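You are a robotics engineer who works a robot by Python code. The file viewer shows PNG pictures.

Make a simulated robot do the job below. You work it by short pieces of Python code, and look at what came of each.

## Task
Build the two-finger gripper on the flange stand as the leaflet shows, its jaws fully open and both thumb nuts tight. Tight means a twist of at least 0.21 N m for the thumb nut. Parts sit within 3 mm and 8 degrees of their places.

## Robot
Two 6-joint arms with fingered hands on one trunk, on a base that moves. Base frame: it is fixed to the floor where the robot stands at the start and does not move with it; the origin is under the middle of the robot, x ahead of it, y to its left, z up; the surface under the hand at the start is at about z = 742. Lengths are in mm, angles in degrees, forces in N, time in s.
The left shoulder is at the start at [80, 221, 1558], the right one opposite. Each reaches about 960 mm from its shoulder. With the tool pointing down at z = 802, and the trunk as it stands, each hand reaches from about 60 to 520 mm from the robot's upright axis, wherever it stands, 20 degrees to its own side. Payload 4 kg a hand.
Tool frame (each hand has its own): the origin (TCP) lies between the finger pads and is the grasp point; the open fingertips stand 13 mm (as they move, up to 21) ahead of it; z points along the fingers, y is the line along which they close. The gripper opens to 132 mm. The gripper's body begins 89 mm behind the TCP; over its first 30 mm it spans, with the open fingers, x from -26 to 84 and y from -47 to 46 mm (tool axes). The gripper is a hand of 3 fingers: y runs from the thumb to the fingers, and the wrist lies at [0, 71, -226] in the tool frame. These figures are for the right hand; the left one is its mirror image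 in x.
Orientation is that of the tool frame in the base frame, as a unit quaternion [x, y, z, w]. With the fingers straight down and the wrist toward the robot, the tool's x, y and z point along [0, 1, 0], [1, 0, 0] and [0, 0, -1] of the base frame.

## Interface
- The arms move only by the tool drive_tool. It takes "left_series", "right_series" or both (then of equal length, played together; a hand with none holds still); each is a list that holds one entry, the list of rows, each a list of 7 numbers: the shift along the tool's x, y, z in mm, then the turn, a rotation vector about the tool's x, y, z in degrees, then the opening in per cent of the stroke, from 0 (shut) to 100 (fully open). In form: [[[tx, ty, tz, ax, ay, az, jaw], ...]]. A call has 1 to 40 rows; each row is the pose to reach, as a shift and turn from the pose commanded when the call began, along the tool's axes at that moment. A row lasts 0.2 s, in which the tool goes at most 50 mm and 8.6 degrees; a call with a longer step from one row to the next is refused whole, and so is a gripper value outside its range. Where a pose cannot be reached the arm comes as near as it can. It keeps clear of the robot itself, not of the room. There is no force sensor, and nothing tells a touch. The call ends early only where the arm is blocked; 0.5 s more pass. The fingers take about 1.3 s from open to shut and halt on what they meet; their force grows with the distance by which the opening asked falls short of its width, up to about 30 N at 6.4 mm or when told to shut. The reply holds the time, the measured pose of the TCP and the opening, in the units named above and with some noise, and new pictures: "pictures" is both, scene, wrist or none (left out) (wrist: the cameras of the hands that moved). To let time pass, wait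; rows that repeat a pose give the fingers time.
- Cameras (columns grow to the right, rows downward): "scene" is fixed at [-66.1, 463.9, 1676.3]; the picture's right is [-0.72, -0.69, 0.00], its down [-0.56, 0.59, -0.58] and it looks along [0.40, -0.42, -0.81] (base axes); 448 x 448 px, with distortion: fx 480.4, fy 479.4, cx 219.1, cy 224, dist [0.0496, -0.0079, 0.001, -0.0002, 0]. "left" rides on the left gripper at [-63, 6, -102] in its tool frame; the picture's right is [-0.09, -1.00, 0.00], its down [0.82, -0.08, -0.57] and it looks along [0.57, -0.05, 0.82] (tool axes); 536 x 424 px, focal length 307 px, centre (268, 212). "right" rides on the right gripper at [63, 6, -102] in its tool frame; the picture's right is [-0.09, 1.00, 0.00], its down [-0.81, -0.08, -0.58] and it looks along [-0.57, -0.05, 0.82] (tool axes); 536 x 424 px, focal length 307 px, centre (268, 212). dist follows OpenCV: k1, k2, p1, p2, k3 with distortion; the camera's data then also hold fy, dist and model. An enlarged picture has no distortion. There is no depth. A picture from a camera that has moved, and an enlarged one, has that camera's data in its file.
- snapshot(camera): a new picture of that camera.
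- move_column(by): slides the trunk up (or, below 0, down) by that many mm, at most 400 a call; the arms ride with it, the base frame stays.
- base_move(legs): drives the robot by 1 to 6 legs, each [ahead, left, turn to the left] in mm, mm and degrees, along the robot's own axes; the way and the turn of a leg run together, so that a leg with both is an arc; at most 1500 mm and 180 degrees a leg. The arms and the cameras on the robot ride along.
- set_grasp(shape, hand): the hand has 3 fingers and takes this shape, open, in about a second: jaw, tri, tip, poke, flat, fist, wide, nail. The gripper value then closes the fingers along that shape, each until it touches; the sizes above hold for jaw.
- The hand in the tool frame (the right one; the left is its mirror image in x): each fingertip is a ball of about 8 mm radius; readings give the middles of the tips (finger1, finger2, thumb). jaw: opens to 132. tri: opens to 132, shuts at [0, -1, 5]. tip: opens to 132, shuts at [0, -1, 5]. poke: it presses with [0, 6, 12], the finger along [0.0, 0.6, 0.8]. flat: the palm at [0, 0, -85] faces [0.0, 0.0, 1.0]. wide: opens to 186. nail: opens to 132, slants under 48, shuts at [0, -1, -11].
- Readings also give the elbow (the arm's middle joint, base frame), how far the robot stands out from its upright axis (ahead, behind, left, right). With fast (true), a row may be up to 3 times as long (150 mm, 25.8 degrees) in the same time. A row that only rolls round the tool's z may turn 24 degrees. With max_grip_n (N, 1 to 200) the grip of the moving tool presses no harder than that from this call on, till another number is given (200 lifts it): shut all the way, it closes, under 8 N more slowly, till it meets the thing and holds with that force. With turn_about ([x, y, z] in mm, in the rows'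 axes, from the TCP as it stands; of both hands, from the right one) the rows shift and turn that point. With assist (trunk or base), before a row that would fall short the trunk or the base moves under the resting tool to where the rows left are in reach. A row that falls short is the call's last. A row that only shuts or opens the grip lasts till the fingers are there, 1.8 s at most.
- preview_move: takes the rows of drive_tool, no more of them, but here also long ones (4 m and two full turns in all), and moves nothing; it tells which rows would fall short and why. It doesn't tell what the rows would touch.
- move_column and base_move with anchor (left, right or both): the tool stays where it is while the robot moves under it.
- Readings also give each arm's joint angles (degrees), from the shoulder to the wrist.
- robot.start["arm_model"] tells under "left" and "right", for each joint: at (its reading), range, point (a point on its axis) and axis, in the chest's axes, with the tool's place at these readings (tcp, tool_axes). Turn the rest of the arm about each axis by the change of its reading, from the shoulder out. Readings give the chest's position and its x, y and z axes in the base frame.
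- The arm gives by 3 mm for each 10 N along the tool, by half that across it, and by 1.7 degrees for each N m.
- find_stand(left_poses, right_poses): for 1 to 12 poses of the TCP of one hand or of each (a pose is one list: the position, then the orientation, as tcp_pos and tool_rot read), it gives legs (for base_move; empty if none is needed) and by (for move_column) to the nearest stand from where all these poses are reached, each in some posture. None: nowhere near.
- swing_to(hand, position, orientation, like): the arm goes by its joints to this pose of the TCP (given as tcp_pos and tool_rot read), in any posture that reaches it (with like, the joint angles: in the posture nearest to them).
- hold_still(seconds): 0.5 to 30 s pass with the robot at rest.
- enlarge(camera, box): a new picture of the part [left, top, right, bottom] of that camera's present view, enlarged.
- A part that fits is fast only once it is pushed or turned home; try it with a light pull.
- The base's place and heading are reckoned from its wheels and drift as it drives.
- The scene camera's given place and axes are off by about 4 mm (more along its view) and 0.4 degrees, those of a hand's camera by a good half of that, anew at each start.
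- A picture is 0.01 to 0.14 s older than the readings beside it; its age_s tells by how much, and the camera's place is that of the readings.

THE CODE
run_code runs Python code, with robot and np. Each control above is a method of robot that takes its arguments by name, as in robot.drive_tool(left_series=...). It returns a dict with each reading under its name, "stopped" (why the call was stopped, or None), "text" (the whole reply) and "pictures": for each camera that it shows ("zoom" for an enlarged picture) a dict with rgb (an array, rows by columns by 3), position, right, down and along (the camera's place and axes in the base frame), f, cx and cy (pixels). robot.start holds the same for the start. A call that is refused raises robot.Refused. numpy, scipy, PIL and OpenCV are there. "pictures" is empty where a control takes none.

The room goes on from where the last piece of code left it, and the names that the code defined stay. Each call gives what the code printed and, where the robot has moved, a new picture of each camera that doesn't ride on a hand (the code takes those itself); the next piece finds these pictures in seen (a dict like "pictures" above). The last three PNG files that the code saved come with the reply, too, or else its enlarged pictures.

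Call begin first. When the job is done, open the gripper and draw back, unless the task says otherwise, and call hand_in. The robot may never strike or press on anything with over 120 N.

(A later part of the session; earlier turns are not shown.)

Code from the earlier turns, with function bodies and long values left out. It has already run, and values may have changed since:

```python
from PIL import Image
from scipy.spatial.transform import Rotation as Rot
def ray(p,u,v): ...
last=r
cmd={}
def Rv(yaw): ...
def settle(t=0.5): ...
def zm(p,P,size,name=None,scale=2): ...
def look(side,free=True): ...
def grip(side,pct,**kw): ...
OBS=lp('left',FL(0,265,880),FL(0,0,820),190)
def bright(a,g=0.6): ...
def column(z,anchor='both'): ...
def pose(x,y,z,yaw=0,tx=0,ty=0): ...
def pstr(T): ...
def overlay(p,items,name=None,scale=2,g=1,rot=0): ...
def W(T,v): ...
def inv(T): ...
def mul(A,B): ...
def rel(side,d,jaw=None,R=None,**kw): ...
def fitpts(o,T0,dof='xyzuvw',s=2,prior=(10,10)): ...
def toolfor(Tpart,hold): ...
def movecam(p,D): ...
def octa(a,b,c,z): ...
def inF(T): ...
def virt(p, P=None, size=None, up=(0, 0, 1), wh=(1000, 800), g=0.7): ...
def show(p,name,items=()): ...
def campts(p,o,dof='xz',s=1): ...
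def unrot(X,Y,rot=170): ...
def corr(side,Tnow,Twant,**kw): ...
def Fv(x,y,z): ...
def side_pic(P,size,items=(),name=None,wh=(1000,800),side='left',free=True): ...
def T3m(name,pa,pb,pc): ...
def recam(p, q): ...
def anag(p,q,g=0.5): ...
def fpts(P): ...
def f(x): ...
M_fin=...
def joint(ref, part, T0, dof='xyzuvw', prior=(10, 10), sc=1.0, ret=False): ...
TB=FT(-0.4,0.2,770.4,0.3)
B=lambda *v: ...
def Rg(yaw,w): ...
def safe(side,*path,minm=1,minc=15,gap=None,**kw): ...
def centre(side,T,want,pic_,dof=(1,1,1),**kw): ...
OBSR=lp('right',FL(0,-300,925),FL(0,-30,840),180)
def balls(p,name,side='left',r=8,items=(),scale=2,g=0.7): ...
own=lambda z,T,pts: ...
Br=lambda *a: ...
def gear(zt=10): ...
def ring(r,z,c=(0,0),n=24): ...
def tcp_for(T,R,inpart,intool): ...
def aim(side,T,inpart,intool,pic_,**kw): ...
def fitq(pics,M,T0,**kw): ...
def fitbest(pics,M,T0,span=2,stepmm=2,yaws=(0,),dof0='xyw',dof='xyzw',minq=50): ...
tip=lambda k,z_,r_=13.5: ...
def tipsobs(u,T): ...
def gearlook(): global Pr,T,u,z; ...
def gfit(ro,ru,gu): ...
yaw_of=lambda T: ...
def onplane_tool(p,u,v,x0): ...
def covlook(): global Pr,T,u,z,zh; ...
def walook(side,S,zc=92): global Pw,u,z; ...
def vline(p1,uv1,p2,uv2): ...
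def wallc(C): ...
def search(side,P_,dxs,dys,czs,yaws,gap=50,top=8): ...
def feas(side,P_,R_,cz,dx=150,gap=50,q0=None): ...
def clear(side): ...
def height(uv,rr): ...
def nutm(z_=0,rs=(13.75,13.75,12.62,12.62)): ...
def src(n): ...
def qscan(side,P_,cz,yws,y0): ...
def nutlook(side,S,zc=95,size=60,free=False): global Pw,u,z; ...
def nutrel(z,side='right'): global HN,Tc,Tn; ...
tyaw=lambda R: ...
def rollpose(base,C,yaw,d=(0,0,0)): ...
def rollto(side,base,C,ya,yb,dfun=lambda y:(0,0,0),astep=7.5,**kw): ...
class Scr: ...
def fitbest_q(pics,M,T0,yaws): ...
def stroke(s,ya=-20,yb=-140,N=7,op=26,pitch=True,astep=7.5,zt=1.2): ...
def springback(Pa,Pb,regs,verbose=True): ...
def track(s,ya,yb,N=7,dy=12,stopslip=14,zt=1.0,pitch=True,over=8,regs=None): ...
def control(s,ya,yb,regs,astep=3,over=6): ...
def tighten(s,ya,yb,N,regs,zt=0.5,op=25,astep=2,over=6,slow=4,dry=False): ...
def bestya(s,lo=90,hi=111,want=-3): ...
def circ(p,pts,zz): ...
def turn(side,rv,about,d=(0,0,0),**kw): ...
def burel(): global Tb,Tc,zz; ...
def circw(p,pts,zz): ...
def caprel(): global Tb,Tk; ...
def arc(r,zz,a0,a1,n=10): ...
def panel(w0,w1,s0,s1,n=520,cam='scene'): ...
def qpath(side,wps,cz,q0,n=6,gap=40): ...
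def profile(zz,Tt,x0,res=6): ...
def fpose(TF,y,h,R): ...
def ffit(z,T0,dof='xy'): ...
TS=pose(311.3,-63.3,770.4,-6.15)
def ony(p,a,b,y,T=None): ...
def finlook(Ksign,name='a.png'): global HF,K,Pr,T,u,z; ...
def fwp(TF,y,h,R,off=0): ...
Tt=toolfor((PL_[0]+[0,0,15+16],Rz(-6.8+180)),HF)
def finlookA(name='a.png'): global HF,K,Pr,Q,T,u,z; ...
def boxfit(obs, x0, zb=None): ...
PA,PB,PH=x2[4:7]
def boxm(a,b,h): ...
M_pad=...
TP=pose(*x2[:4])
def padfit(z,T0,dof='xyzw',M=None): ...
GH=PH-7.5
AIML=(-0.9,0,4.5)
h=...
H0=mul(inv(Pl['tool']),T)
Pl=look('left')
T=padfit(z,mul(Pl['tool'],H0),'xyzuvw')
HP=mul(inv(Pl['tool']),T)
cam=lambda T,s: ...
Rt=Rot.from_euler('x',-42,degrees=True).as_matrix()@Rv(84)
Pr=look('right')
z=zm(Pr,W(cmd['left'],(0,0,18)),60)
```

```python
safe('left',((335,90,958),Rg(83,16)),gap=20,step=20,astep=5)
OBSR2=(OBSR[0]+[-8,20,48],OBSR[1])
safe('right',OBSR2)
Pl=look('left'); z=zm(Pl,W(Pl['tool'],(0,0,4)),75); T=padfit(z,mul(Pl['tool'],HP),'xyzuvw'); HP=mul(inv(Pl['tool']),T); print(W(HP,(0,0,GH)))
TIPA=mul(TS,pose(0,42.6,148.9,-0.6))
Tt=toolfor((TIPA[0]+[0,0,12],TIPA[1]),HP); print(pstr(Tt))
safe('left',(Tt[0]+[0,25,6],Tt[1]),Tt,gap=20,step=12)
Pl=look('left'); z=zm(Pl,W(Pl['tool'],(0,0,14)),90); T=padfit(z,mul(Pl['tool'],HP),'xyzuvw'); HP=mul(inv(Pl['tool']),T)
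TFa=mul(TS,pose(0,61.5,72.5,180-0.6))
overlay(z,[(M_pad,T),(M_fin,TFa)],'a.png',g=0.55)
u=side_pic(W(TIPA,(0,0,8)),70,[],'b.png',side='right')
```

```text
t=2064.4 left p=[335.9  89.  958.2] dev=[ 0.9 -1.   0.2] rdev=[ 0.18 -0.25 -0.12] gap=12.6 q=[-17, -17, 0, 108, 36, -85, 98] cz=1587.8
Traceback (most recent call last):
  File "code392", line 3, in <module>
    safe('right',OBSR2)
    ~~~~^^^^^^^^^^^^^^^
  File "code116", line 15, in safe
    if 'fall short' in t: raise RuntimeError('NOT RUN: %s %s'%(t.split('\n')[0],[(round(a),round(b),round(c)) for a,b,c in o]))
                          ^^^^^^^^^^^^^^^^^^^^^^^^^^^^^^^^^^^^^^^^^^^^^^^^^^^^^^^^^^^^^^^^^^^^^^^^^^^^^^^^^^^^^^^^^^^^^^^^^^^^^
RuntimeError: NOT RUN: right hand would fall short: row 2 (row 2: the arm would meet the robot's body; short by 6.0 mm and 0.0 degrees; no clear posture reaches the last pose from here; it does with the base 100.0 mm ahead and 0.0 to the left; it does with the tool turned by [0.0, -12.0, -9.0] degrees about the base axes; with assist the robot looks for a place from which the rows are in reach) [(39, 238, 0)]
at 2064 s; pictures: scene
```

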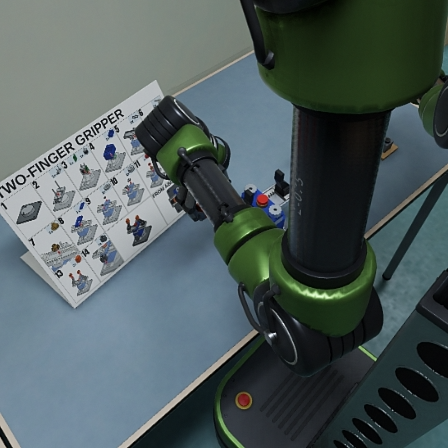

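```python
OBSR2=(OBSR[0]+[12,0,50],OBSR[1])
safe('right',OBSR2)
Pl=look('left'); z=zm(Pl,W(Pl['tool'],(0,0,4)),75); T=padfit(z,mul(Pl['tool'],HP),'xyzuvw'); HP=mul(inv(Pl['tool']),T); print(W(HP,(0,0,GH)))
overlay(z,[(M_pad,T)],'c.png',g=0.55)
TIPA=mul(TS,pose(0,42.6,148.9,-0.6))
Tt=toolfor((TIPA[0]+[0,0,12],TIPA[1]),HP); print(pstr(Tt))
safe('left',(Tt[0]+[0,25,6],Tt[1]),Tt,gap=20,step=12)
Pl=look('left'); z=zm(Pl,W(Pl['tool'],(0,0,14)),90); T=padfit(z,mul(Pl['tool'],HP),'xyzuvw'); HP=mul(inv(Pl['tool']),T)
TFa=mul(TS,pose(0,61.5,72.5,180-0.6))
overlay(z,[(M_pad,T),(M_fin,TFa)],'a.png',g=0.55)
u=side_pic(W(TIPA,(0,0,8)),70,[],'b.png',side='right')
```

```text
t=2065.2 right p=[ 308.2 -251.4  931.1] dev=[ 0.71  0.36 -1.18] rdev=[ 0.03  0.17 -0.22] gap=130.2 q=[49, -22, 0, 98, 57, -76, 130] cz=1587.8
pad [336.35  89.58 937.18] yaw -7.81 tilt(x,y) -0.04,-1.58 86.0
[-0.12 -0.11  5.56]
[315.85 -21.17 952.11] yaw 173.99 tilt(x,y) -3.54,-0.96
t=2068.3 left p=[313.2 -22.1 952.6] dev=[-2.65 -0.93  0.49] rdev=[-0.17  0.01 -0.03] gap=12.6 q=[-38, -11, 0, 103, 33, -74, 118] cz=1587.7
pad [314.42 -21.91 932.17] yaw -6.80 tilt(x,y) -0.33,-0.04 90.0
at 2069 s; pictures: scene, c.png, a.png, b.png
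```

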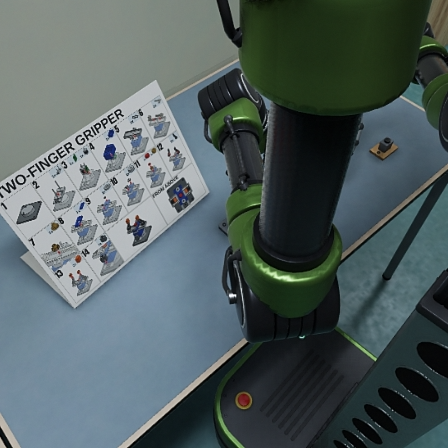

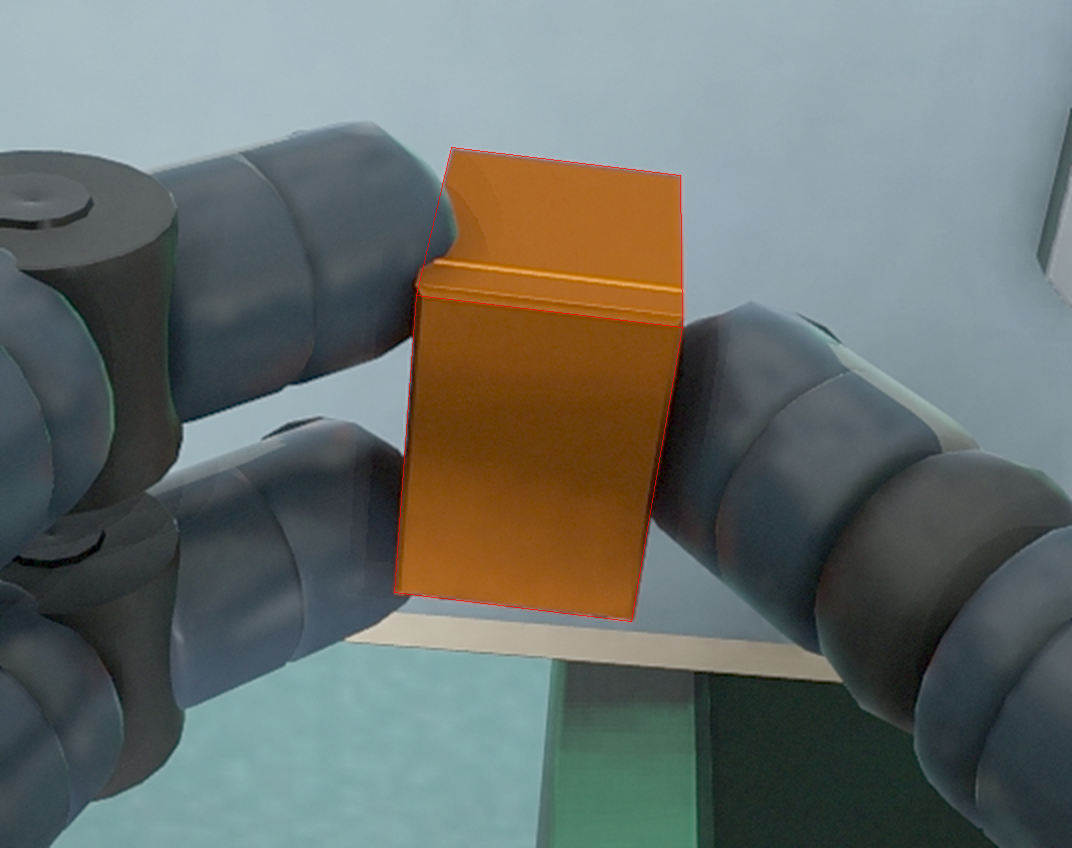

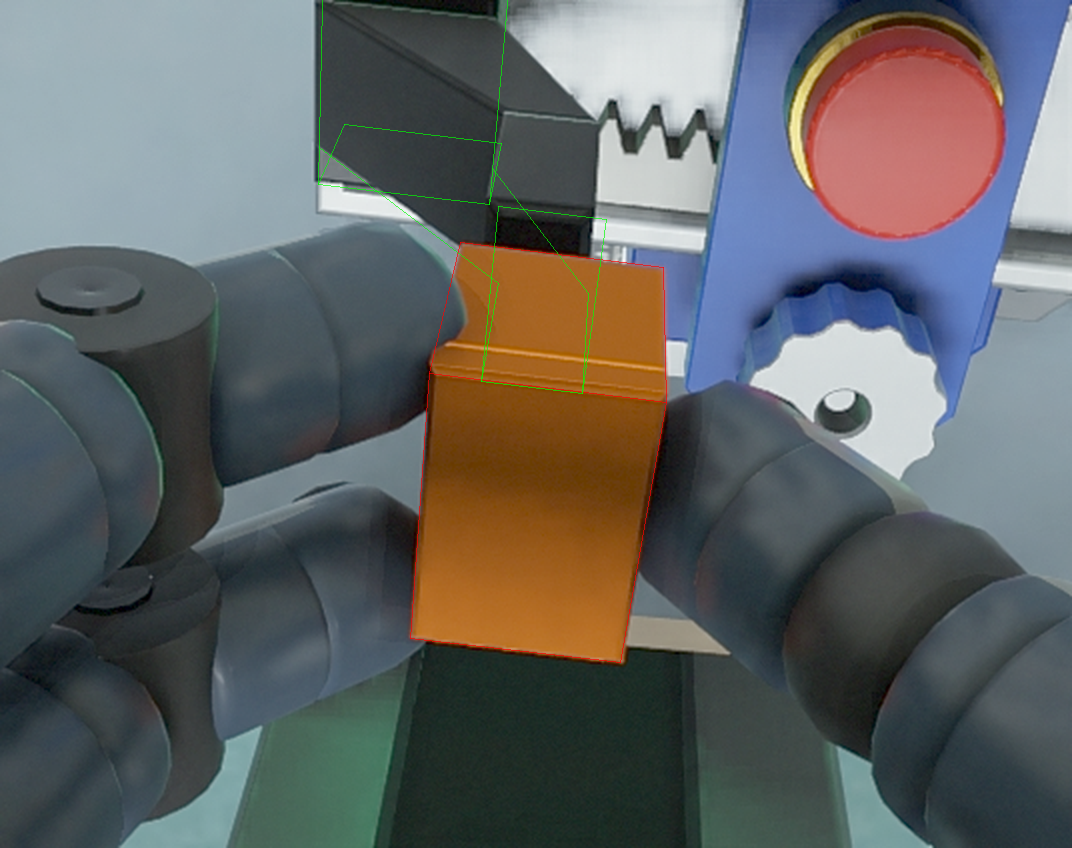

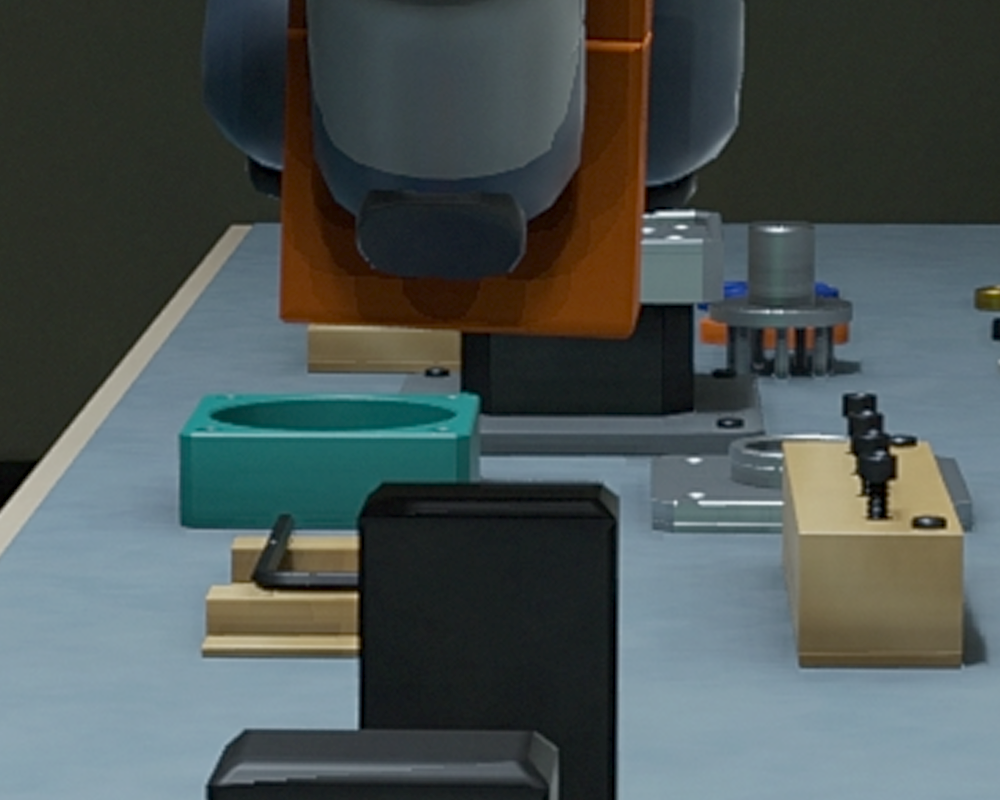

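```python
def onx(p,a,b,x,T=None):
    T=T or TS; o,d=ray(p,a,b); o=W(inv(T),o); d=T[1].T@d; return o+d*(x-o[0])/d[0]
def onzS(p,a,b,zz):
    o,d=ray(p,a,b); o=W(inv(TS),o); d=TS[1].T@d; return o+d*(zz-o[2])/d[2]
print('obs: pad',ony(u,280,322,34.1),ony(u,638,337,34.1),ony(u,288,33,34.1),ony(u,651,42,34.1),'tip',ony(u,360,518,37.6),ony(u,616,518,37.6),ony(u,360,720,37.6),ony(u,616,780,37.6))
Pp=lambda sx,sy,t:(sx*PA/2,sy*PB/2,t*PH)
T=fitpts([(z,Pp(*k),uv) for k,uv in [((1,1,1),(430,366)),((1,-1,1),(667,393)),((-1,-1,1),(625,663)),((-1,1,1),(411,638)),((1,1,0),(461,243)),((1,-1,0),(663,267))]],T)
print('pad in TS',pstr(mul(inv(TS),T)))
for nm,uv,zz in [('tip base L',(503,112),126),('tip base R',(598,121),126),('tip top L',(496,205),147.5),('tip top R',(593,213),147.5)]: print(nm,onzS(z,uv[0]/2,uv[1]/2,zz))
zt=zm(Pl,W(TIPA,(6,0,-3)),40); Image.fromarray(bright(zt['rgb'],0.5)).resize((1072,848),Image.BICUBIC).save('a.png')
```

```text
obs: pad [-14.61  34.1  163.38] [  9.82  34.1  162.51] [-13.94  34.1  183.1 ] [ 10.62  34.1  182.58] tip [ -9.47  37.6  149.28] [  8.28  37.6  149.43] [ -9.52  37.6  135.01] [  8.34  37.6  130.93]
pts [314.48 -21.97 932.69] yaw -6.36 tilt(x,y) -0.14,1.79 res [0.04 0.06 0.1  0.05 0.08 0.09]
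pad in TS [ -1.26  41.44 162.29] yaw -0.21 tilt(x,y) -0.33,1.77
tip base L [  9.47  48.73 126.  ]
tip base R [  9.62  39.04 126.  ]
tip top L [  8.46  47.79 147.5 ]
tip top R [  8.71  38.94 147.5 ]
at 2069 s; pictures: a.png
```

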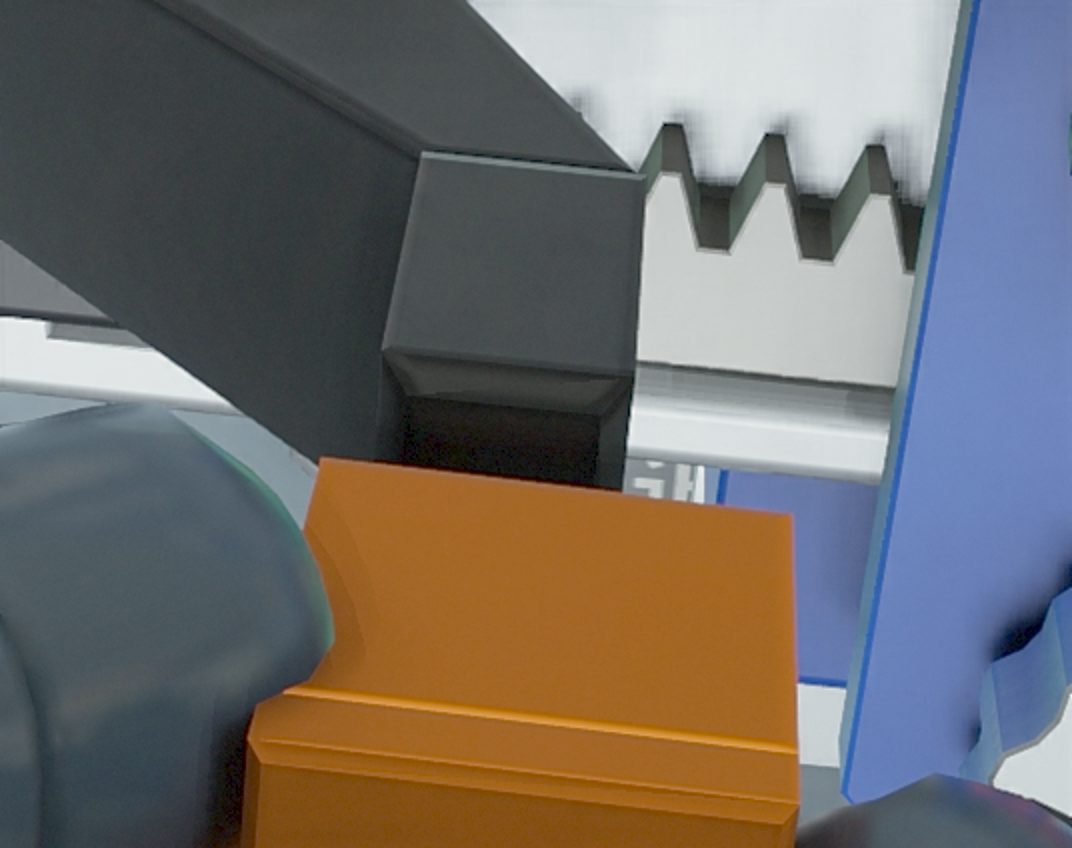

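```python
pts=[onzS(zt,uv[0]/2,uv[1]/2,zz) for uv,zz in [((421,151),126),((645,173),126),((384,349),147.5),((635,377),147.5)]]; print(np.round(pts,2))
ytip=(pts[2][1]+pts[3][1])/2
HP=mul(inv(Pl['tool']),T)
want=mul(TS,pose(0.55,ytip,148.9+3,-0.6))
corr('left',T,want,step=3,astep=1.5,free=False)
def padlook(side,TIP,name='a.png'):
    global Pl,z,zt,u
    Pl=look(side,False); z=zm(Pl,W(TIP,(6,0,6)),52); Image.fromarray(bright(z['rgb'],0.5)).resize((1072,848),Image.BICUBIC).save(name)
    u=side_pic(W(TIP,(0,0,4)),60,[],'b.png',side='right' if side=='left' else 'left')
padlook('left',TIPA)
```

```text
[[  9.55  48.6  126.  ]
 [  9.66  38.75 126.  ]
 [  9.17  48.53 147.5 ]
 [  9.15  38.66 147.5 ]]
t=2070.4 left p=[316.8 -19.  943.7] dev=[1.22 1.1  1.49] rdev=[-0.05  0.16  0.32] gap=12.7 q=[-38, -12, 0, 102, 32, -71, 116] cz=1587.7
at 2071 s; pictures: scene, a.png, b.png
```

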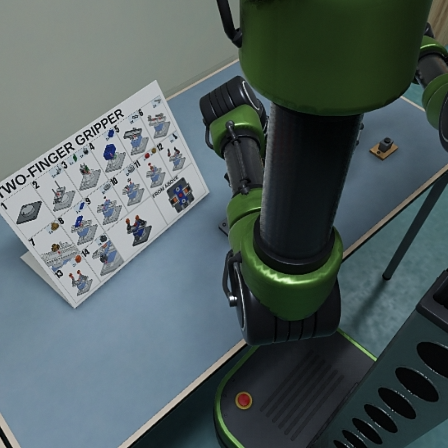

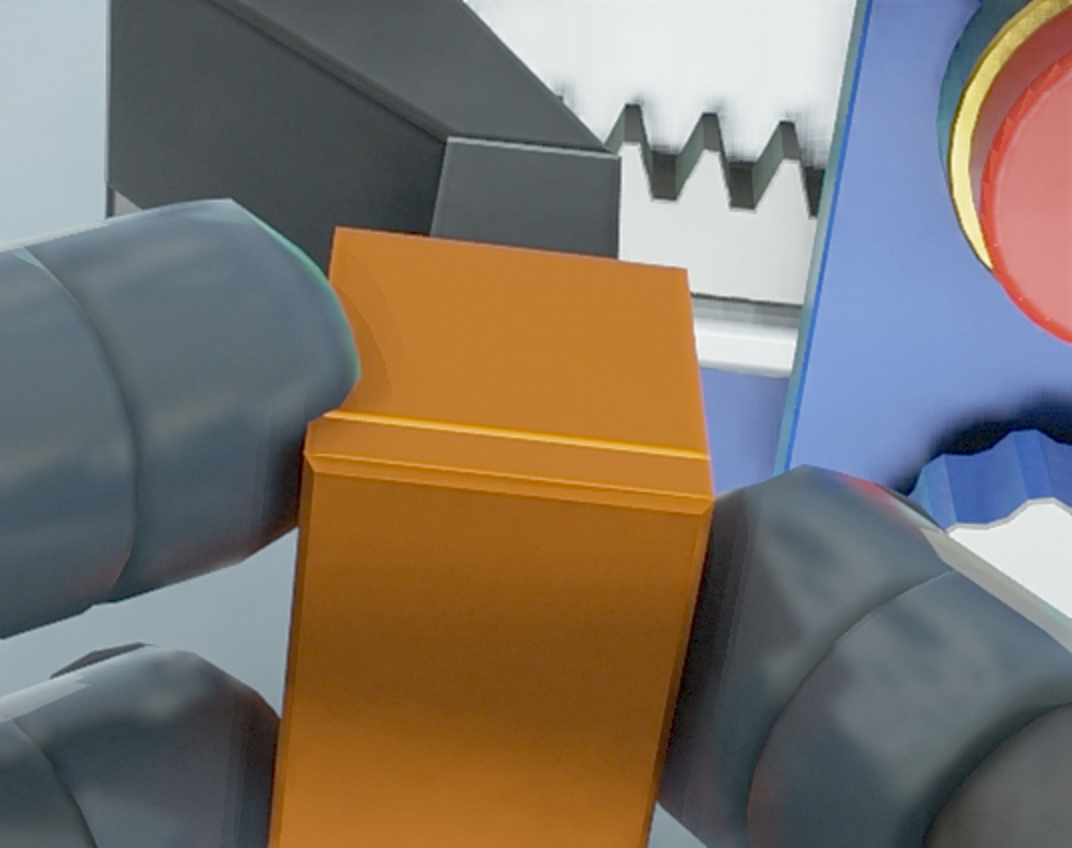

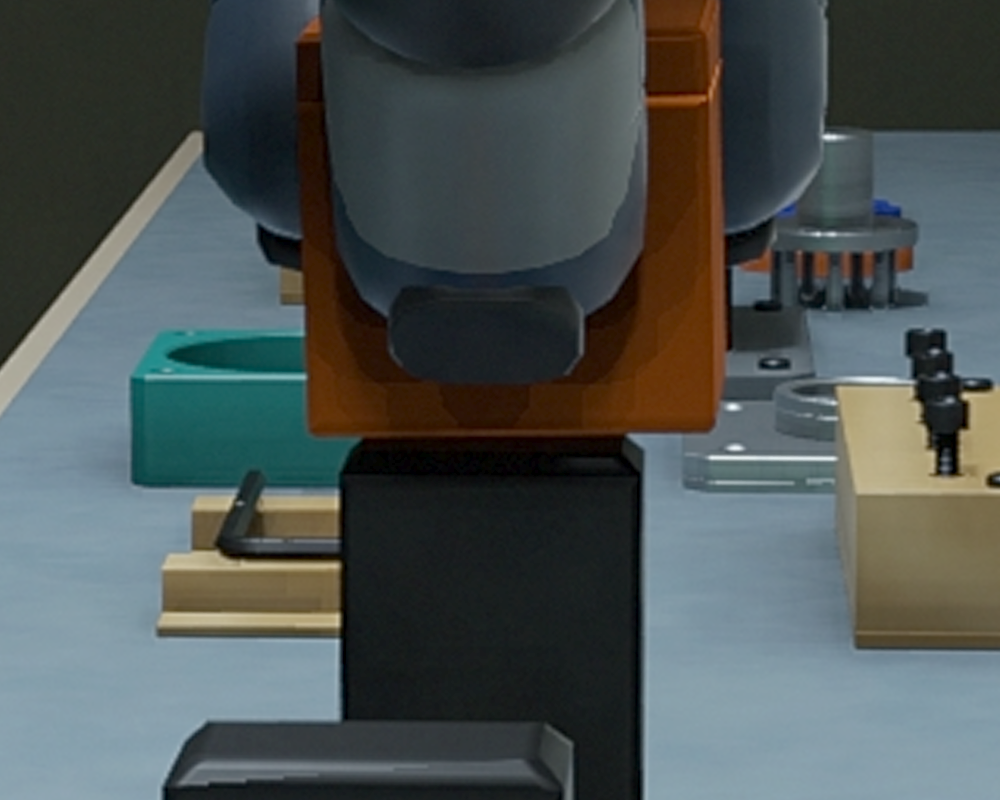

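```python
def yoff(z,padpts,tippts,zp,xt=9.3):
    a=[onzS(z,p[0]/2,p[1]/2,zp) for p in padpts]; b=[onx(z,p[0]/2,p[1]/2,xt) for p in tippts]
    print('pad',np.round(a,2).tolist(),'tip',np.round(b,2).tolist(),'dy',(a[0][1]+a[1][1]-b[0][1]-b[1][1])/2)
print('obs: pad',ony(u,307,436,35.1),ony(u,714,432,35.1),'tip',ony(u,340,476,38.6),ony(u,637,476,38.6))
yoff(z,[(336,227),(687,269)],[(431,236),(617,258)],151.5)
yoff(z,[(336,227),(687,269)],[(447,137),(619,155)],152.5)
```

```text
obs: pad [-10.99  35.1  151.82] [ 12.94  35.1  152.25] tip [ -9.33  38.6  148.87] [  8.34  38.6  149.02]
pad [[13.7, 53.11, 151.5], [13.54, 36.1, 151.5]] tip [[9.3, 48.9, 140.53], [9.3, 39.1, 140.72]] dy 0.6059510822456673
pad [[14.1, 53.04, 152.5], [13.95, 36.16, 152.5]] tip [[9.3, 49.01, 125.79], [9.3, 39.17, 125.63]] dy 0.5083870441671046
at 2071 s; pictures: none, as the robot has not moved
```

```python
turn('left',(0,0.6,0),HP[0],(-1.45,-0.55,0),step=1.0,free=False)
padlook('left',TIPA)
```

```text
t=2072.1 left p=[316.  -19.2 943.5] dev=[1.7  1.35 1.28] rdev=[ 0.26 -0.1  -0.24] gap=12.9 q=[-38, -12, 0, 102, 32, -72, 116] cz=1587.7
at 2073 s; pictures: scene, a.png, b.png
```

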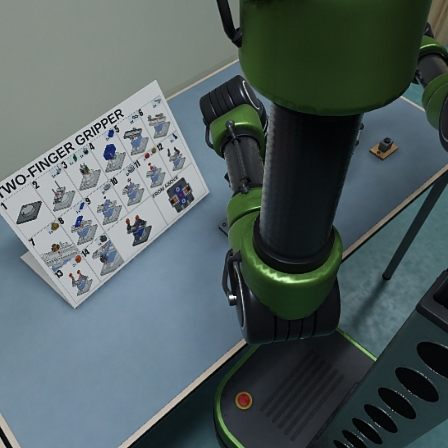

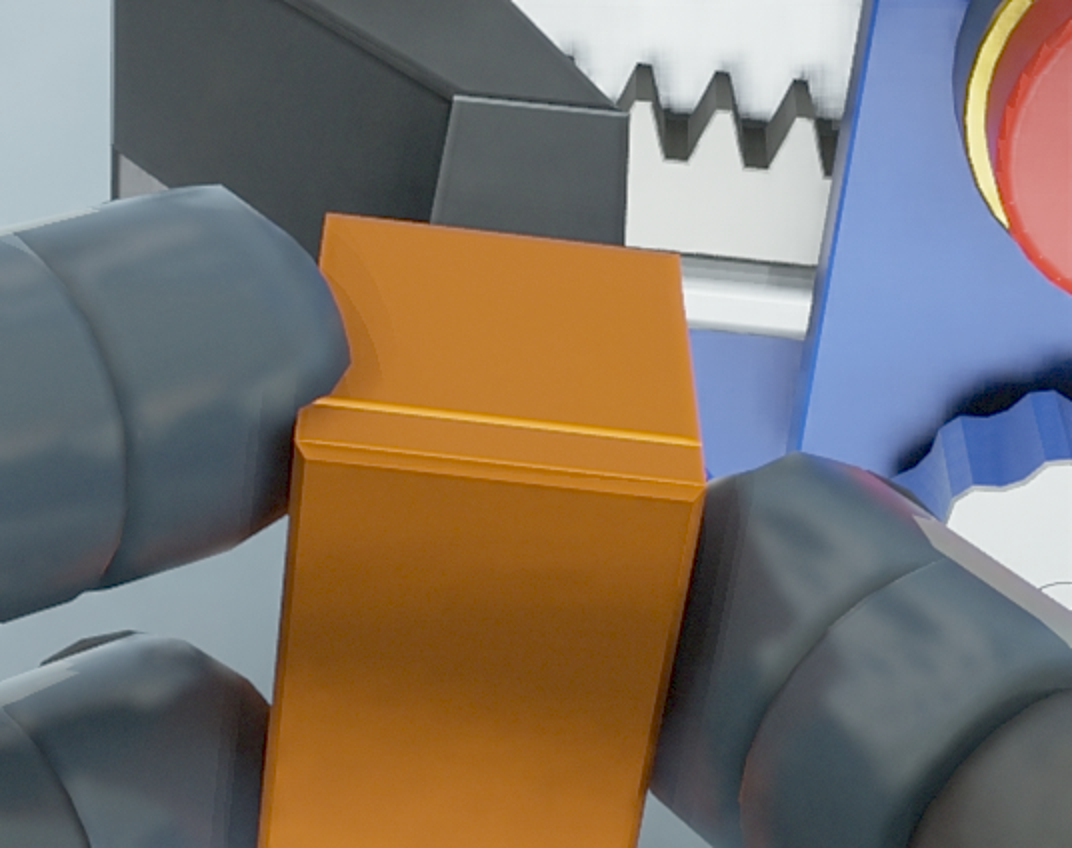

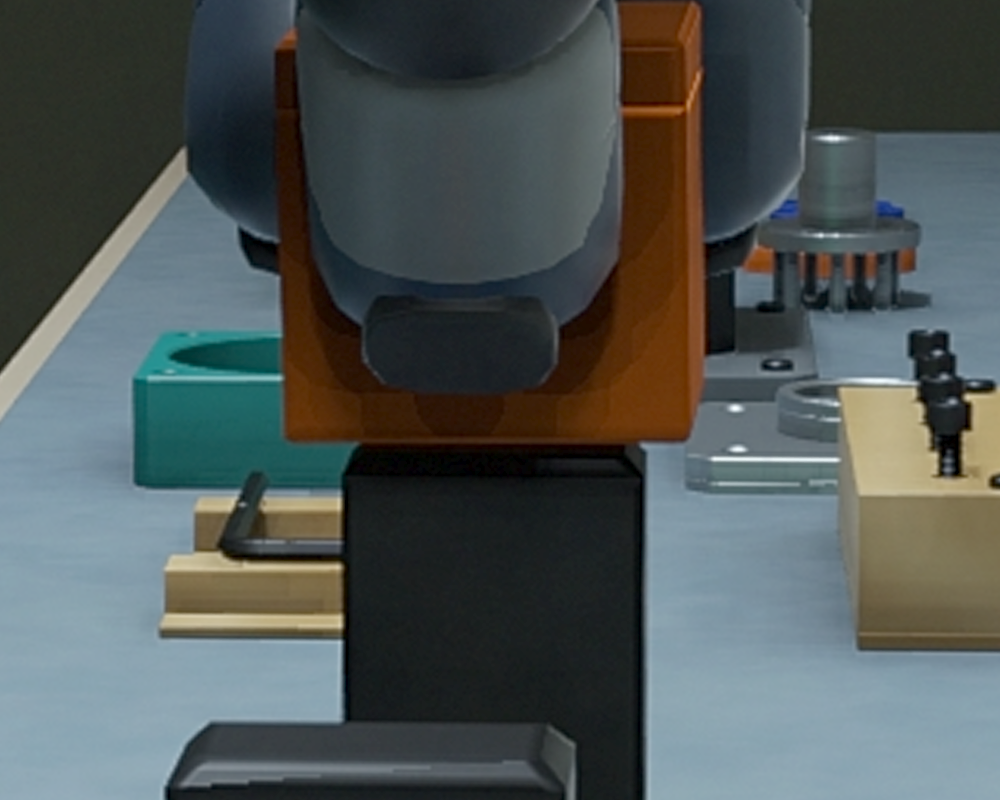

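```python
yoff(z,[(327,213),(680,254)],[(431,223),(625,246)],151.3)
rel('left',TB[1]@np.array([0,-0.55,0]),free=False,quiet=True); rel('left',TB[1]@np.array([0,-0.55,0]),free=False,quiet=True)
padlook('left',TIPA)
```

```text
pad [[14.18, 53.45, 151.3], [13.98, 36.42, 151.3]] tip [[9.3, 48.94, 139.51], [9.3, 38.69, 139.85]] dy 1.120734432495592
at 2075 s; pictures: scene, a.png, b.png
```

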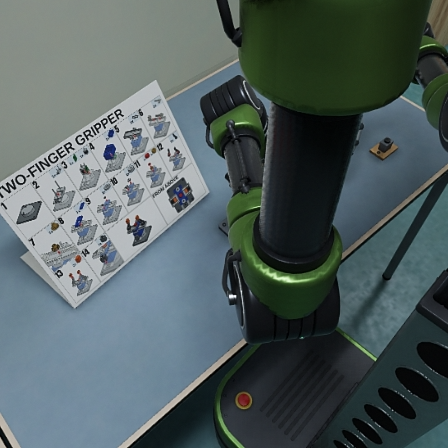

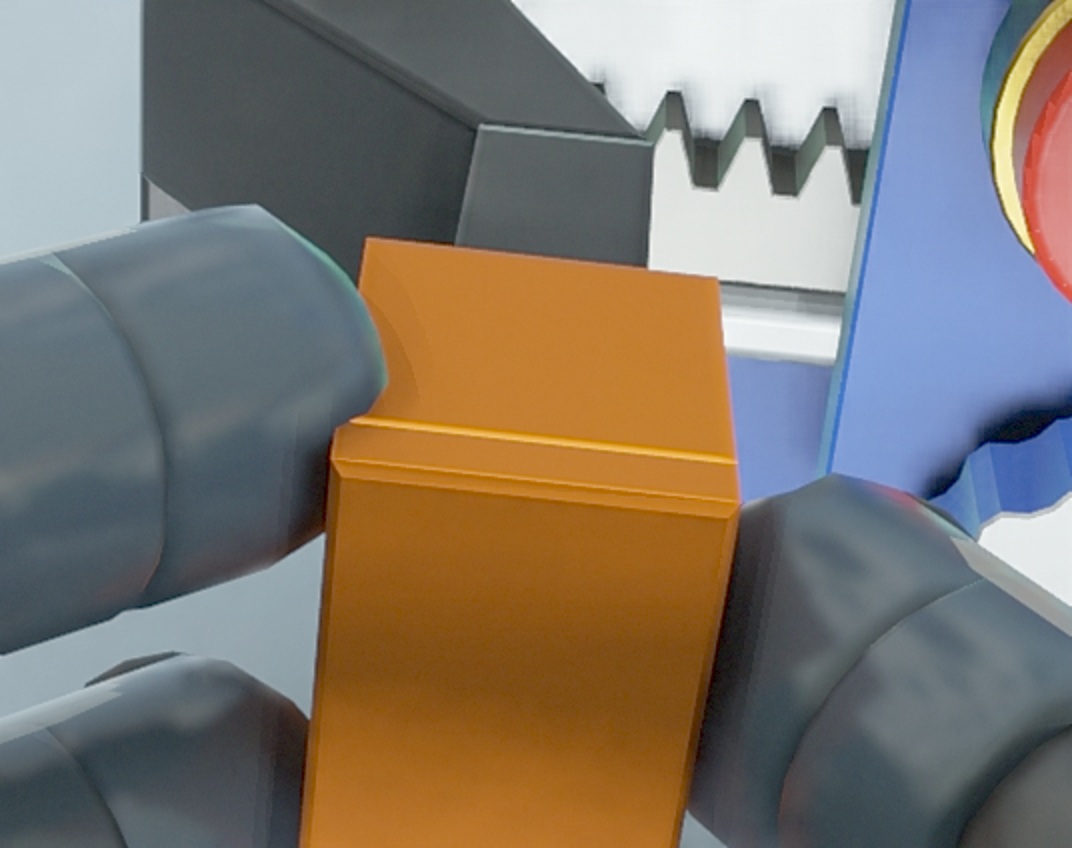

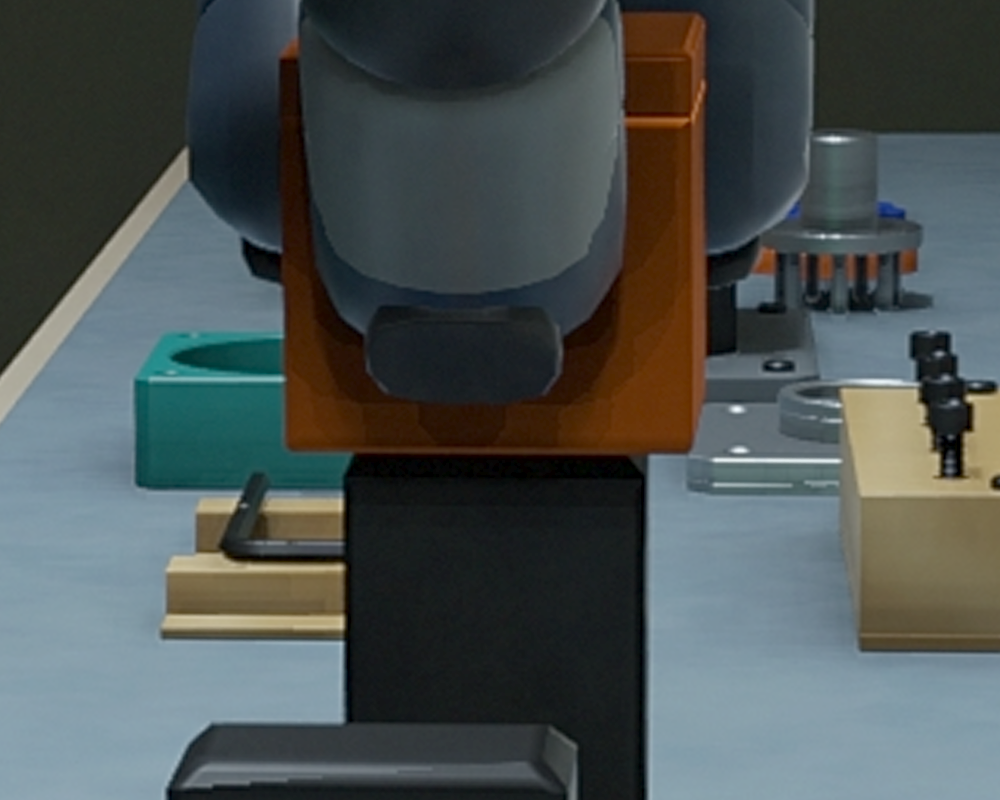

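```python
rel('left',TB[1]@np.array([0,-0.4,0]),free=False,quiet=True)
rel('left',(0,0,-7),step=0.8,free=False)
padlook('left',TIPA)
```

```text
t=2077.3 left p=[315.2 -20.7 936.6] dev=[1.02 1.34 1.38] rdev=[ 0.27  0.01 -0.01] gap=12.9 q=[-38, -12, 0, 100, 32, -71, 116] cz=1587.7
at 2078 s; pictures: scene, a.png, b.png
```

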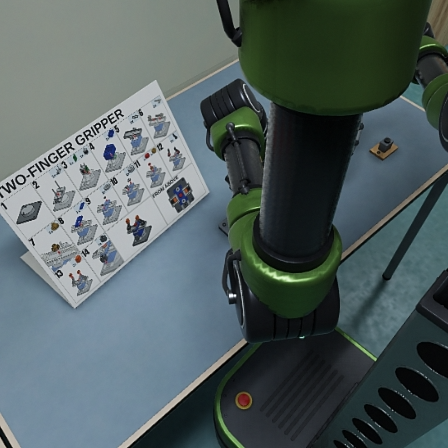

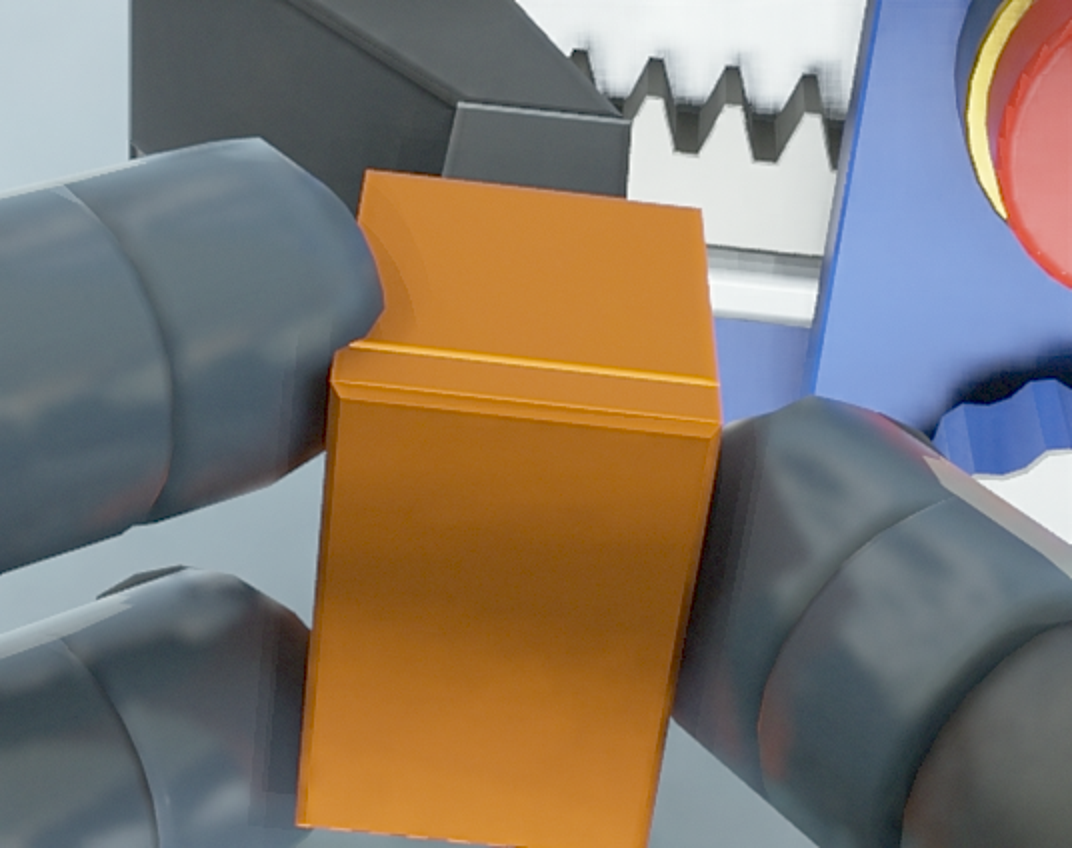

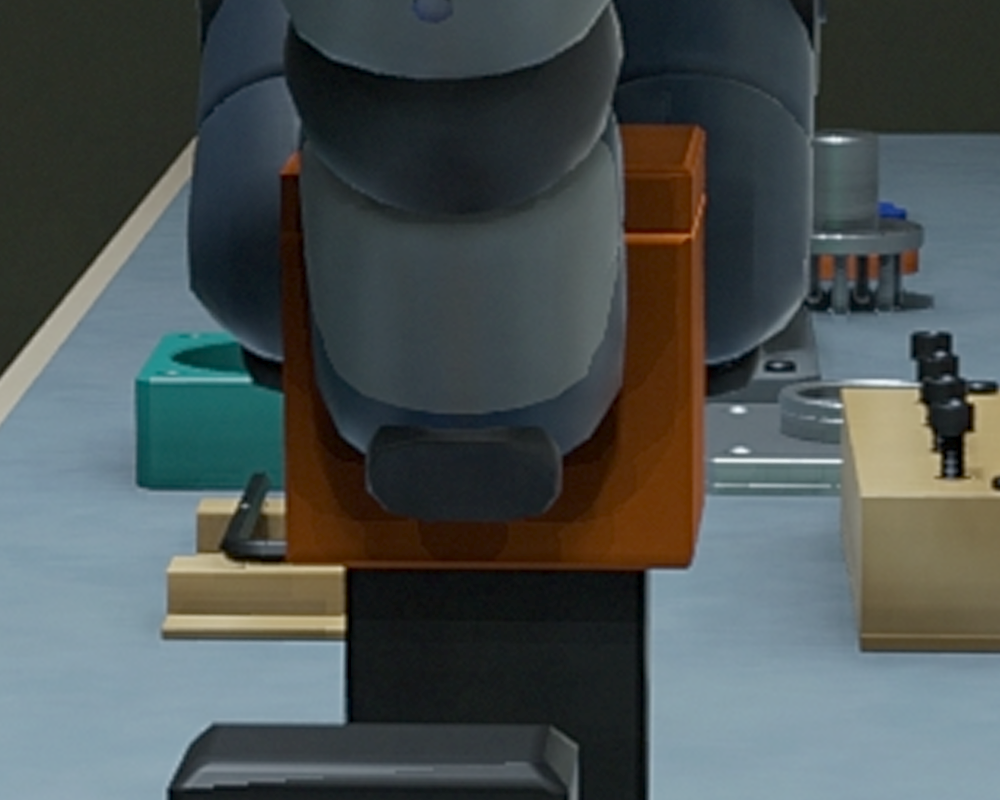

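```python
print(ony(u,490,567,35.1),ony(u,660,172,35.1),ony(u,660,235,35.1))
rel('left',(0,0,-5.5),step=0.9,free=False,quiet=True)
rel('left',(0,0,-5.5),step=0.9,free=False)
padlook('left',(TIPA[0]+[0,0,-8],TIPA[1]))
```

```text
[ -0.2   35.1  144.09] [  9.72  35.1  167.56] [  9.73  35.1  163.86]
t=2081.9 left p=[314.5 -20.2 922.8] dev=[ 0.32  1.84 -1.42] rdev=[ 0.27  0.01 -0.01] gap=14.3 q=[-38, -11, 0, 98, 32, -69, 115] cz=1587.7
at 2083 s; pictures: scene, a.png, b.png
```

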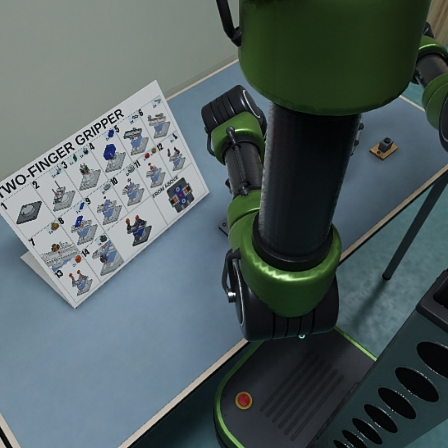

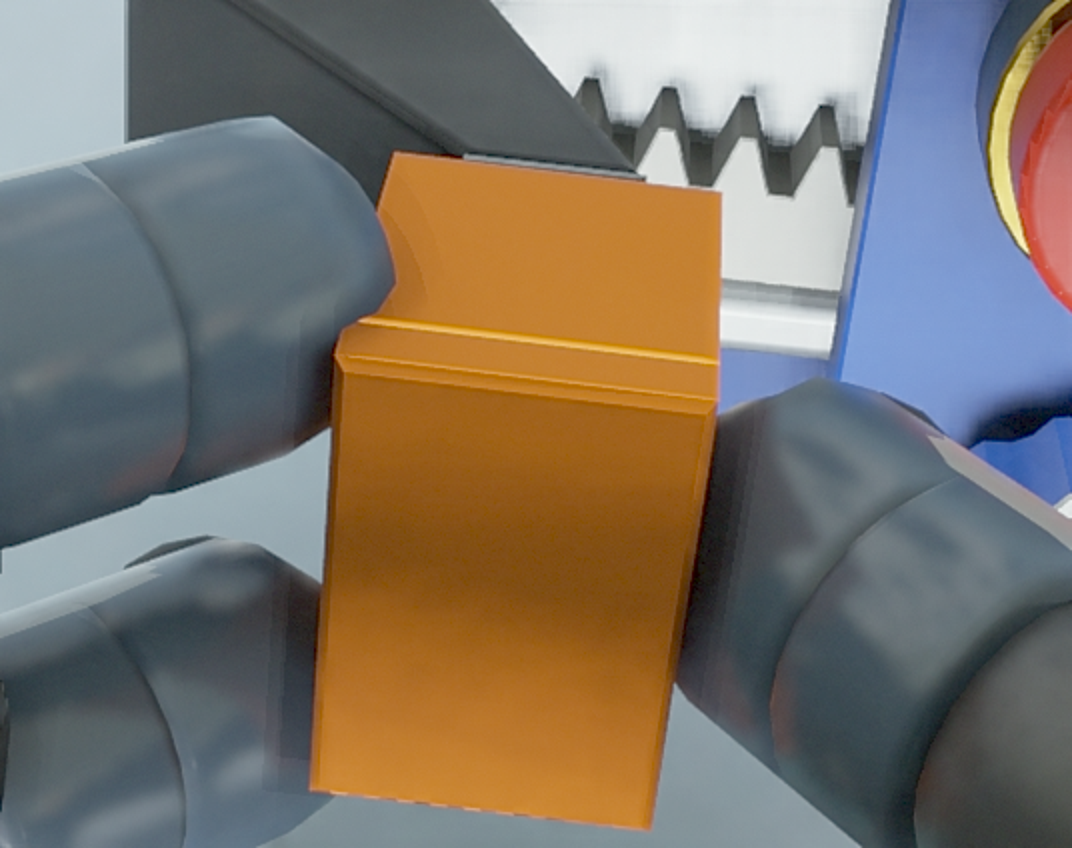

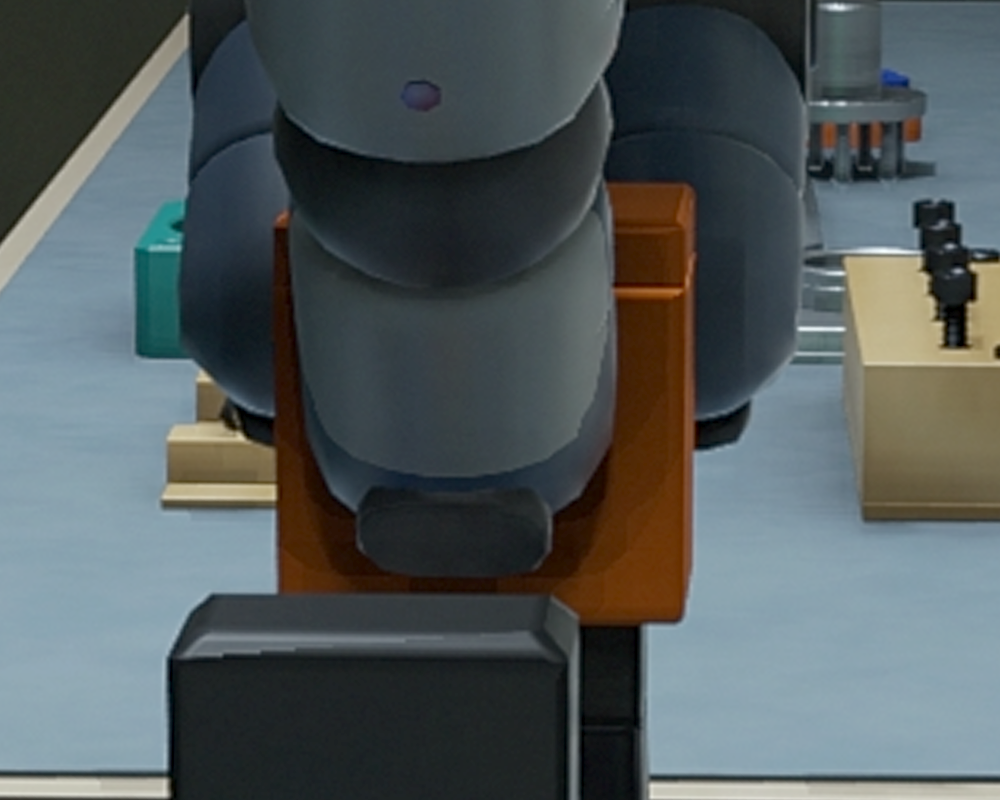

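```python
print(ony(u,630,623,35.1),ony(u,630,727,38.6))
rel('left',TB[1]@np.array([0.3,0,-4.5]),step=0.7,free=False)
padlook('left',(TIPA[0]+[0,0,-8],TIPA[1]))
```

```text
[  8.07  35.1  132.93] [  7.99  38.6  125.81]
t=2084.7 left p=[315.7 -22.3 921.3] dev=[ 1.23 -0.23  1.58] rdev=[ 0.26 -0.11 -0.01] gap=14.6 q=[-38, -11, 0, 97, 33, -69, 114] cz=1587.7
at 2086 s; pictures: scene, a.png, b.png
```

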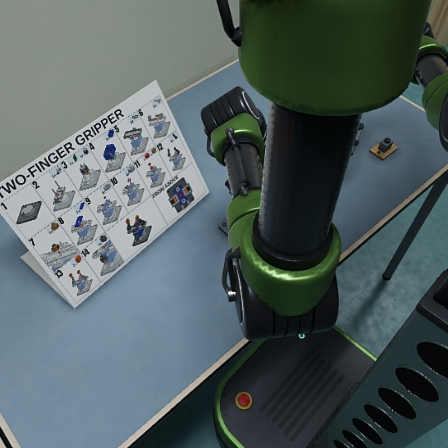

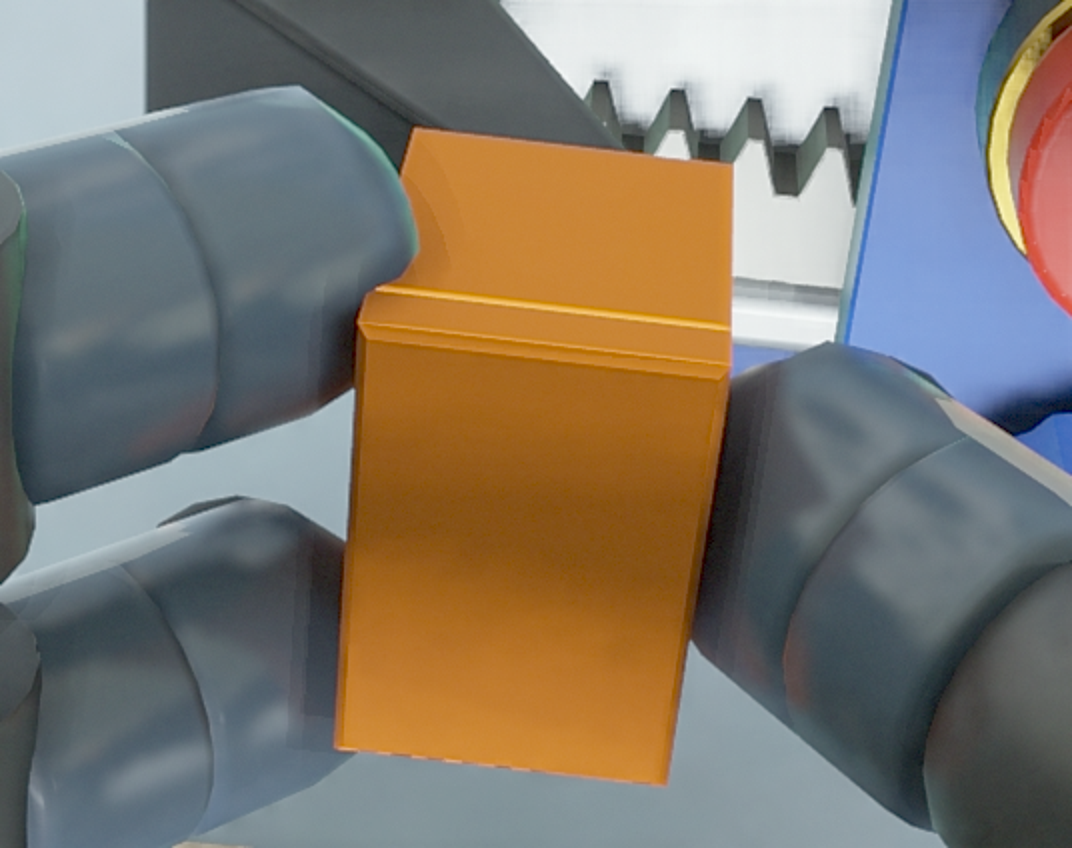

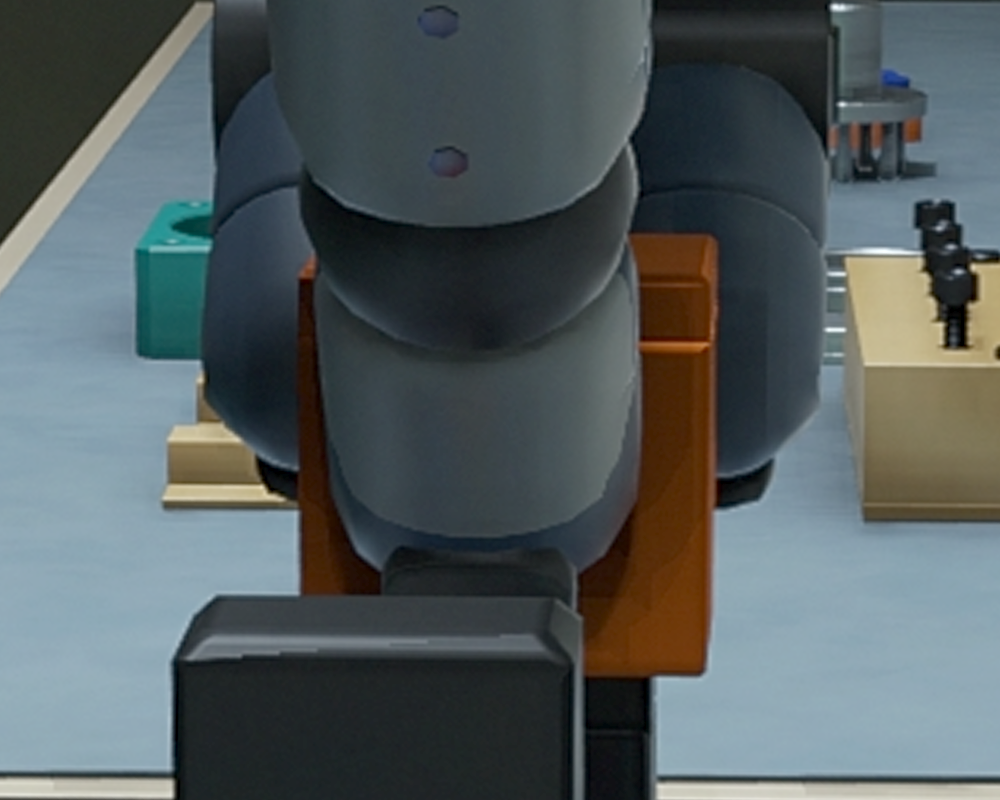

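```python
print(ony(u,630,676,35.1),ony(u,630,731,38.6))
rel('left',TB[1]@np.array([-0.7,0,0]),free=False,quiet=True)
rel('left',(0,0,-0.8),free=False,quiet=True); rel('left',(0,0,-0.8),free=False)
padlook('left',(TIPA[0]+[0,0,-8],TIPA[1]))
```

```text
[  8.08  35.1  129.73] [  7.99  38.6  125.57]
t=2086.9 left p=[314.8 -21.3 920.6] dev=[1.02 0.71 2.48] rdev=[ 0.26 -0.11 -0.01] gap=15.2 q=[-38, -11, 0, 97, 33, -68, 114] cz=1587.7
at 2088 s; pictures: scene, a.png, b.png
```

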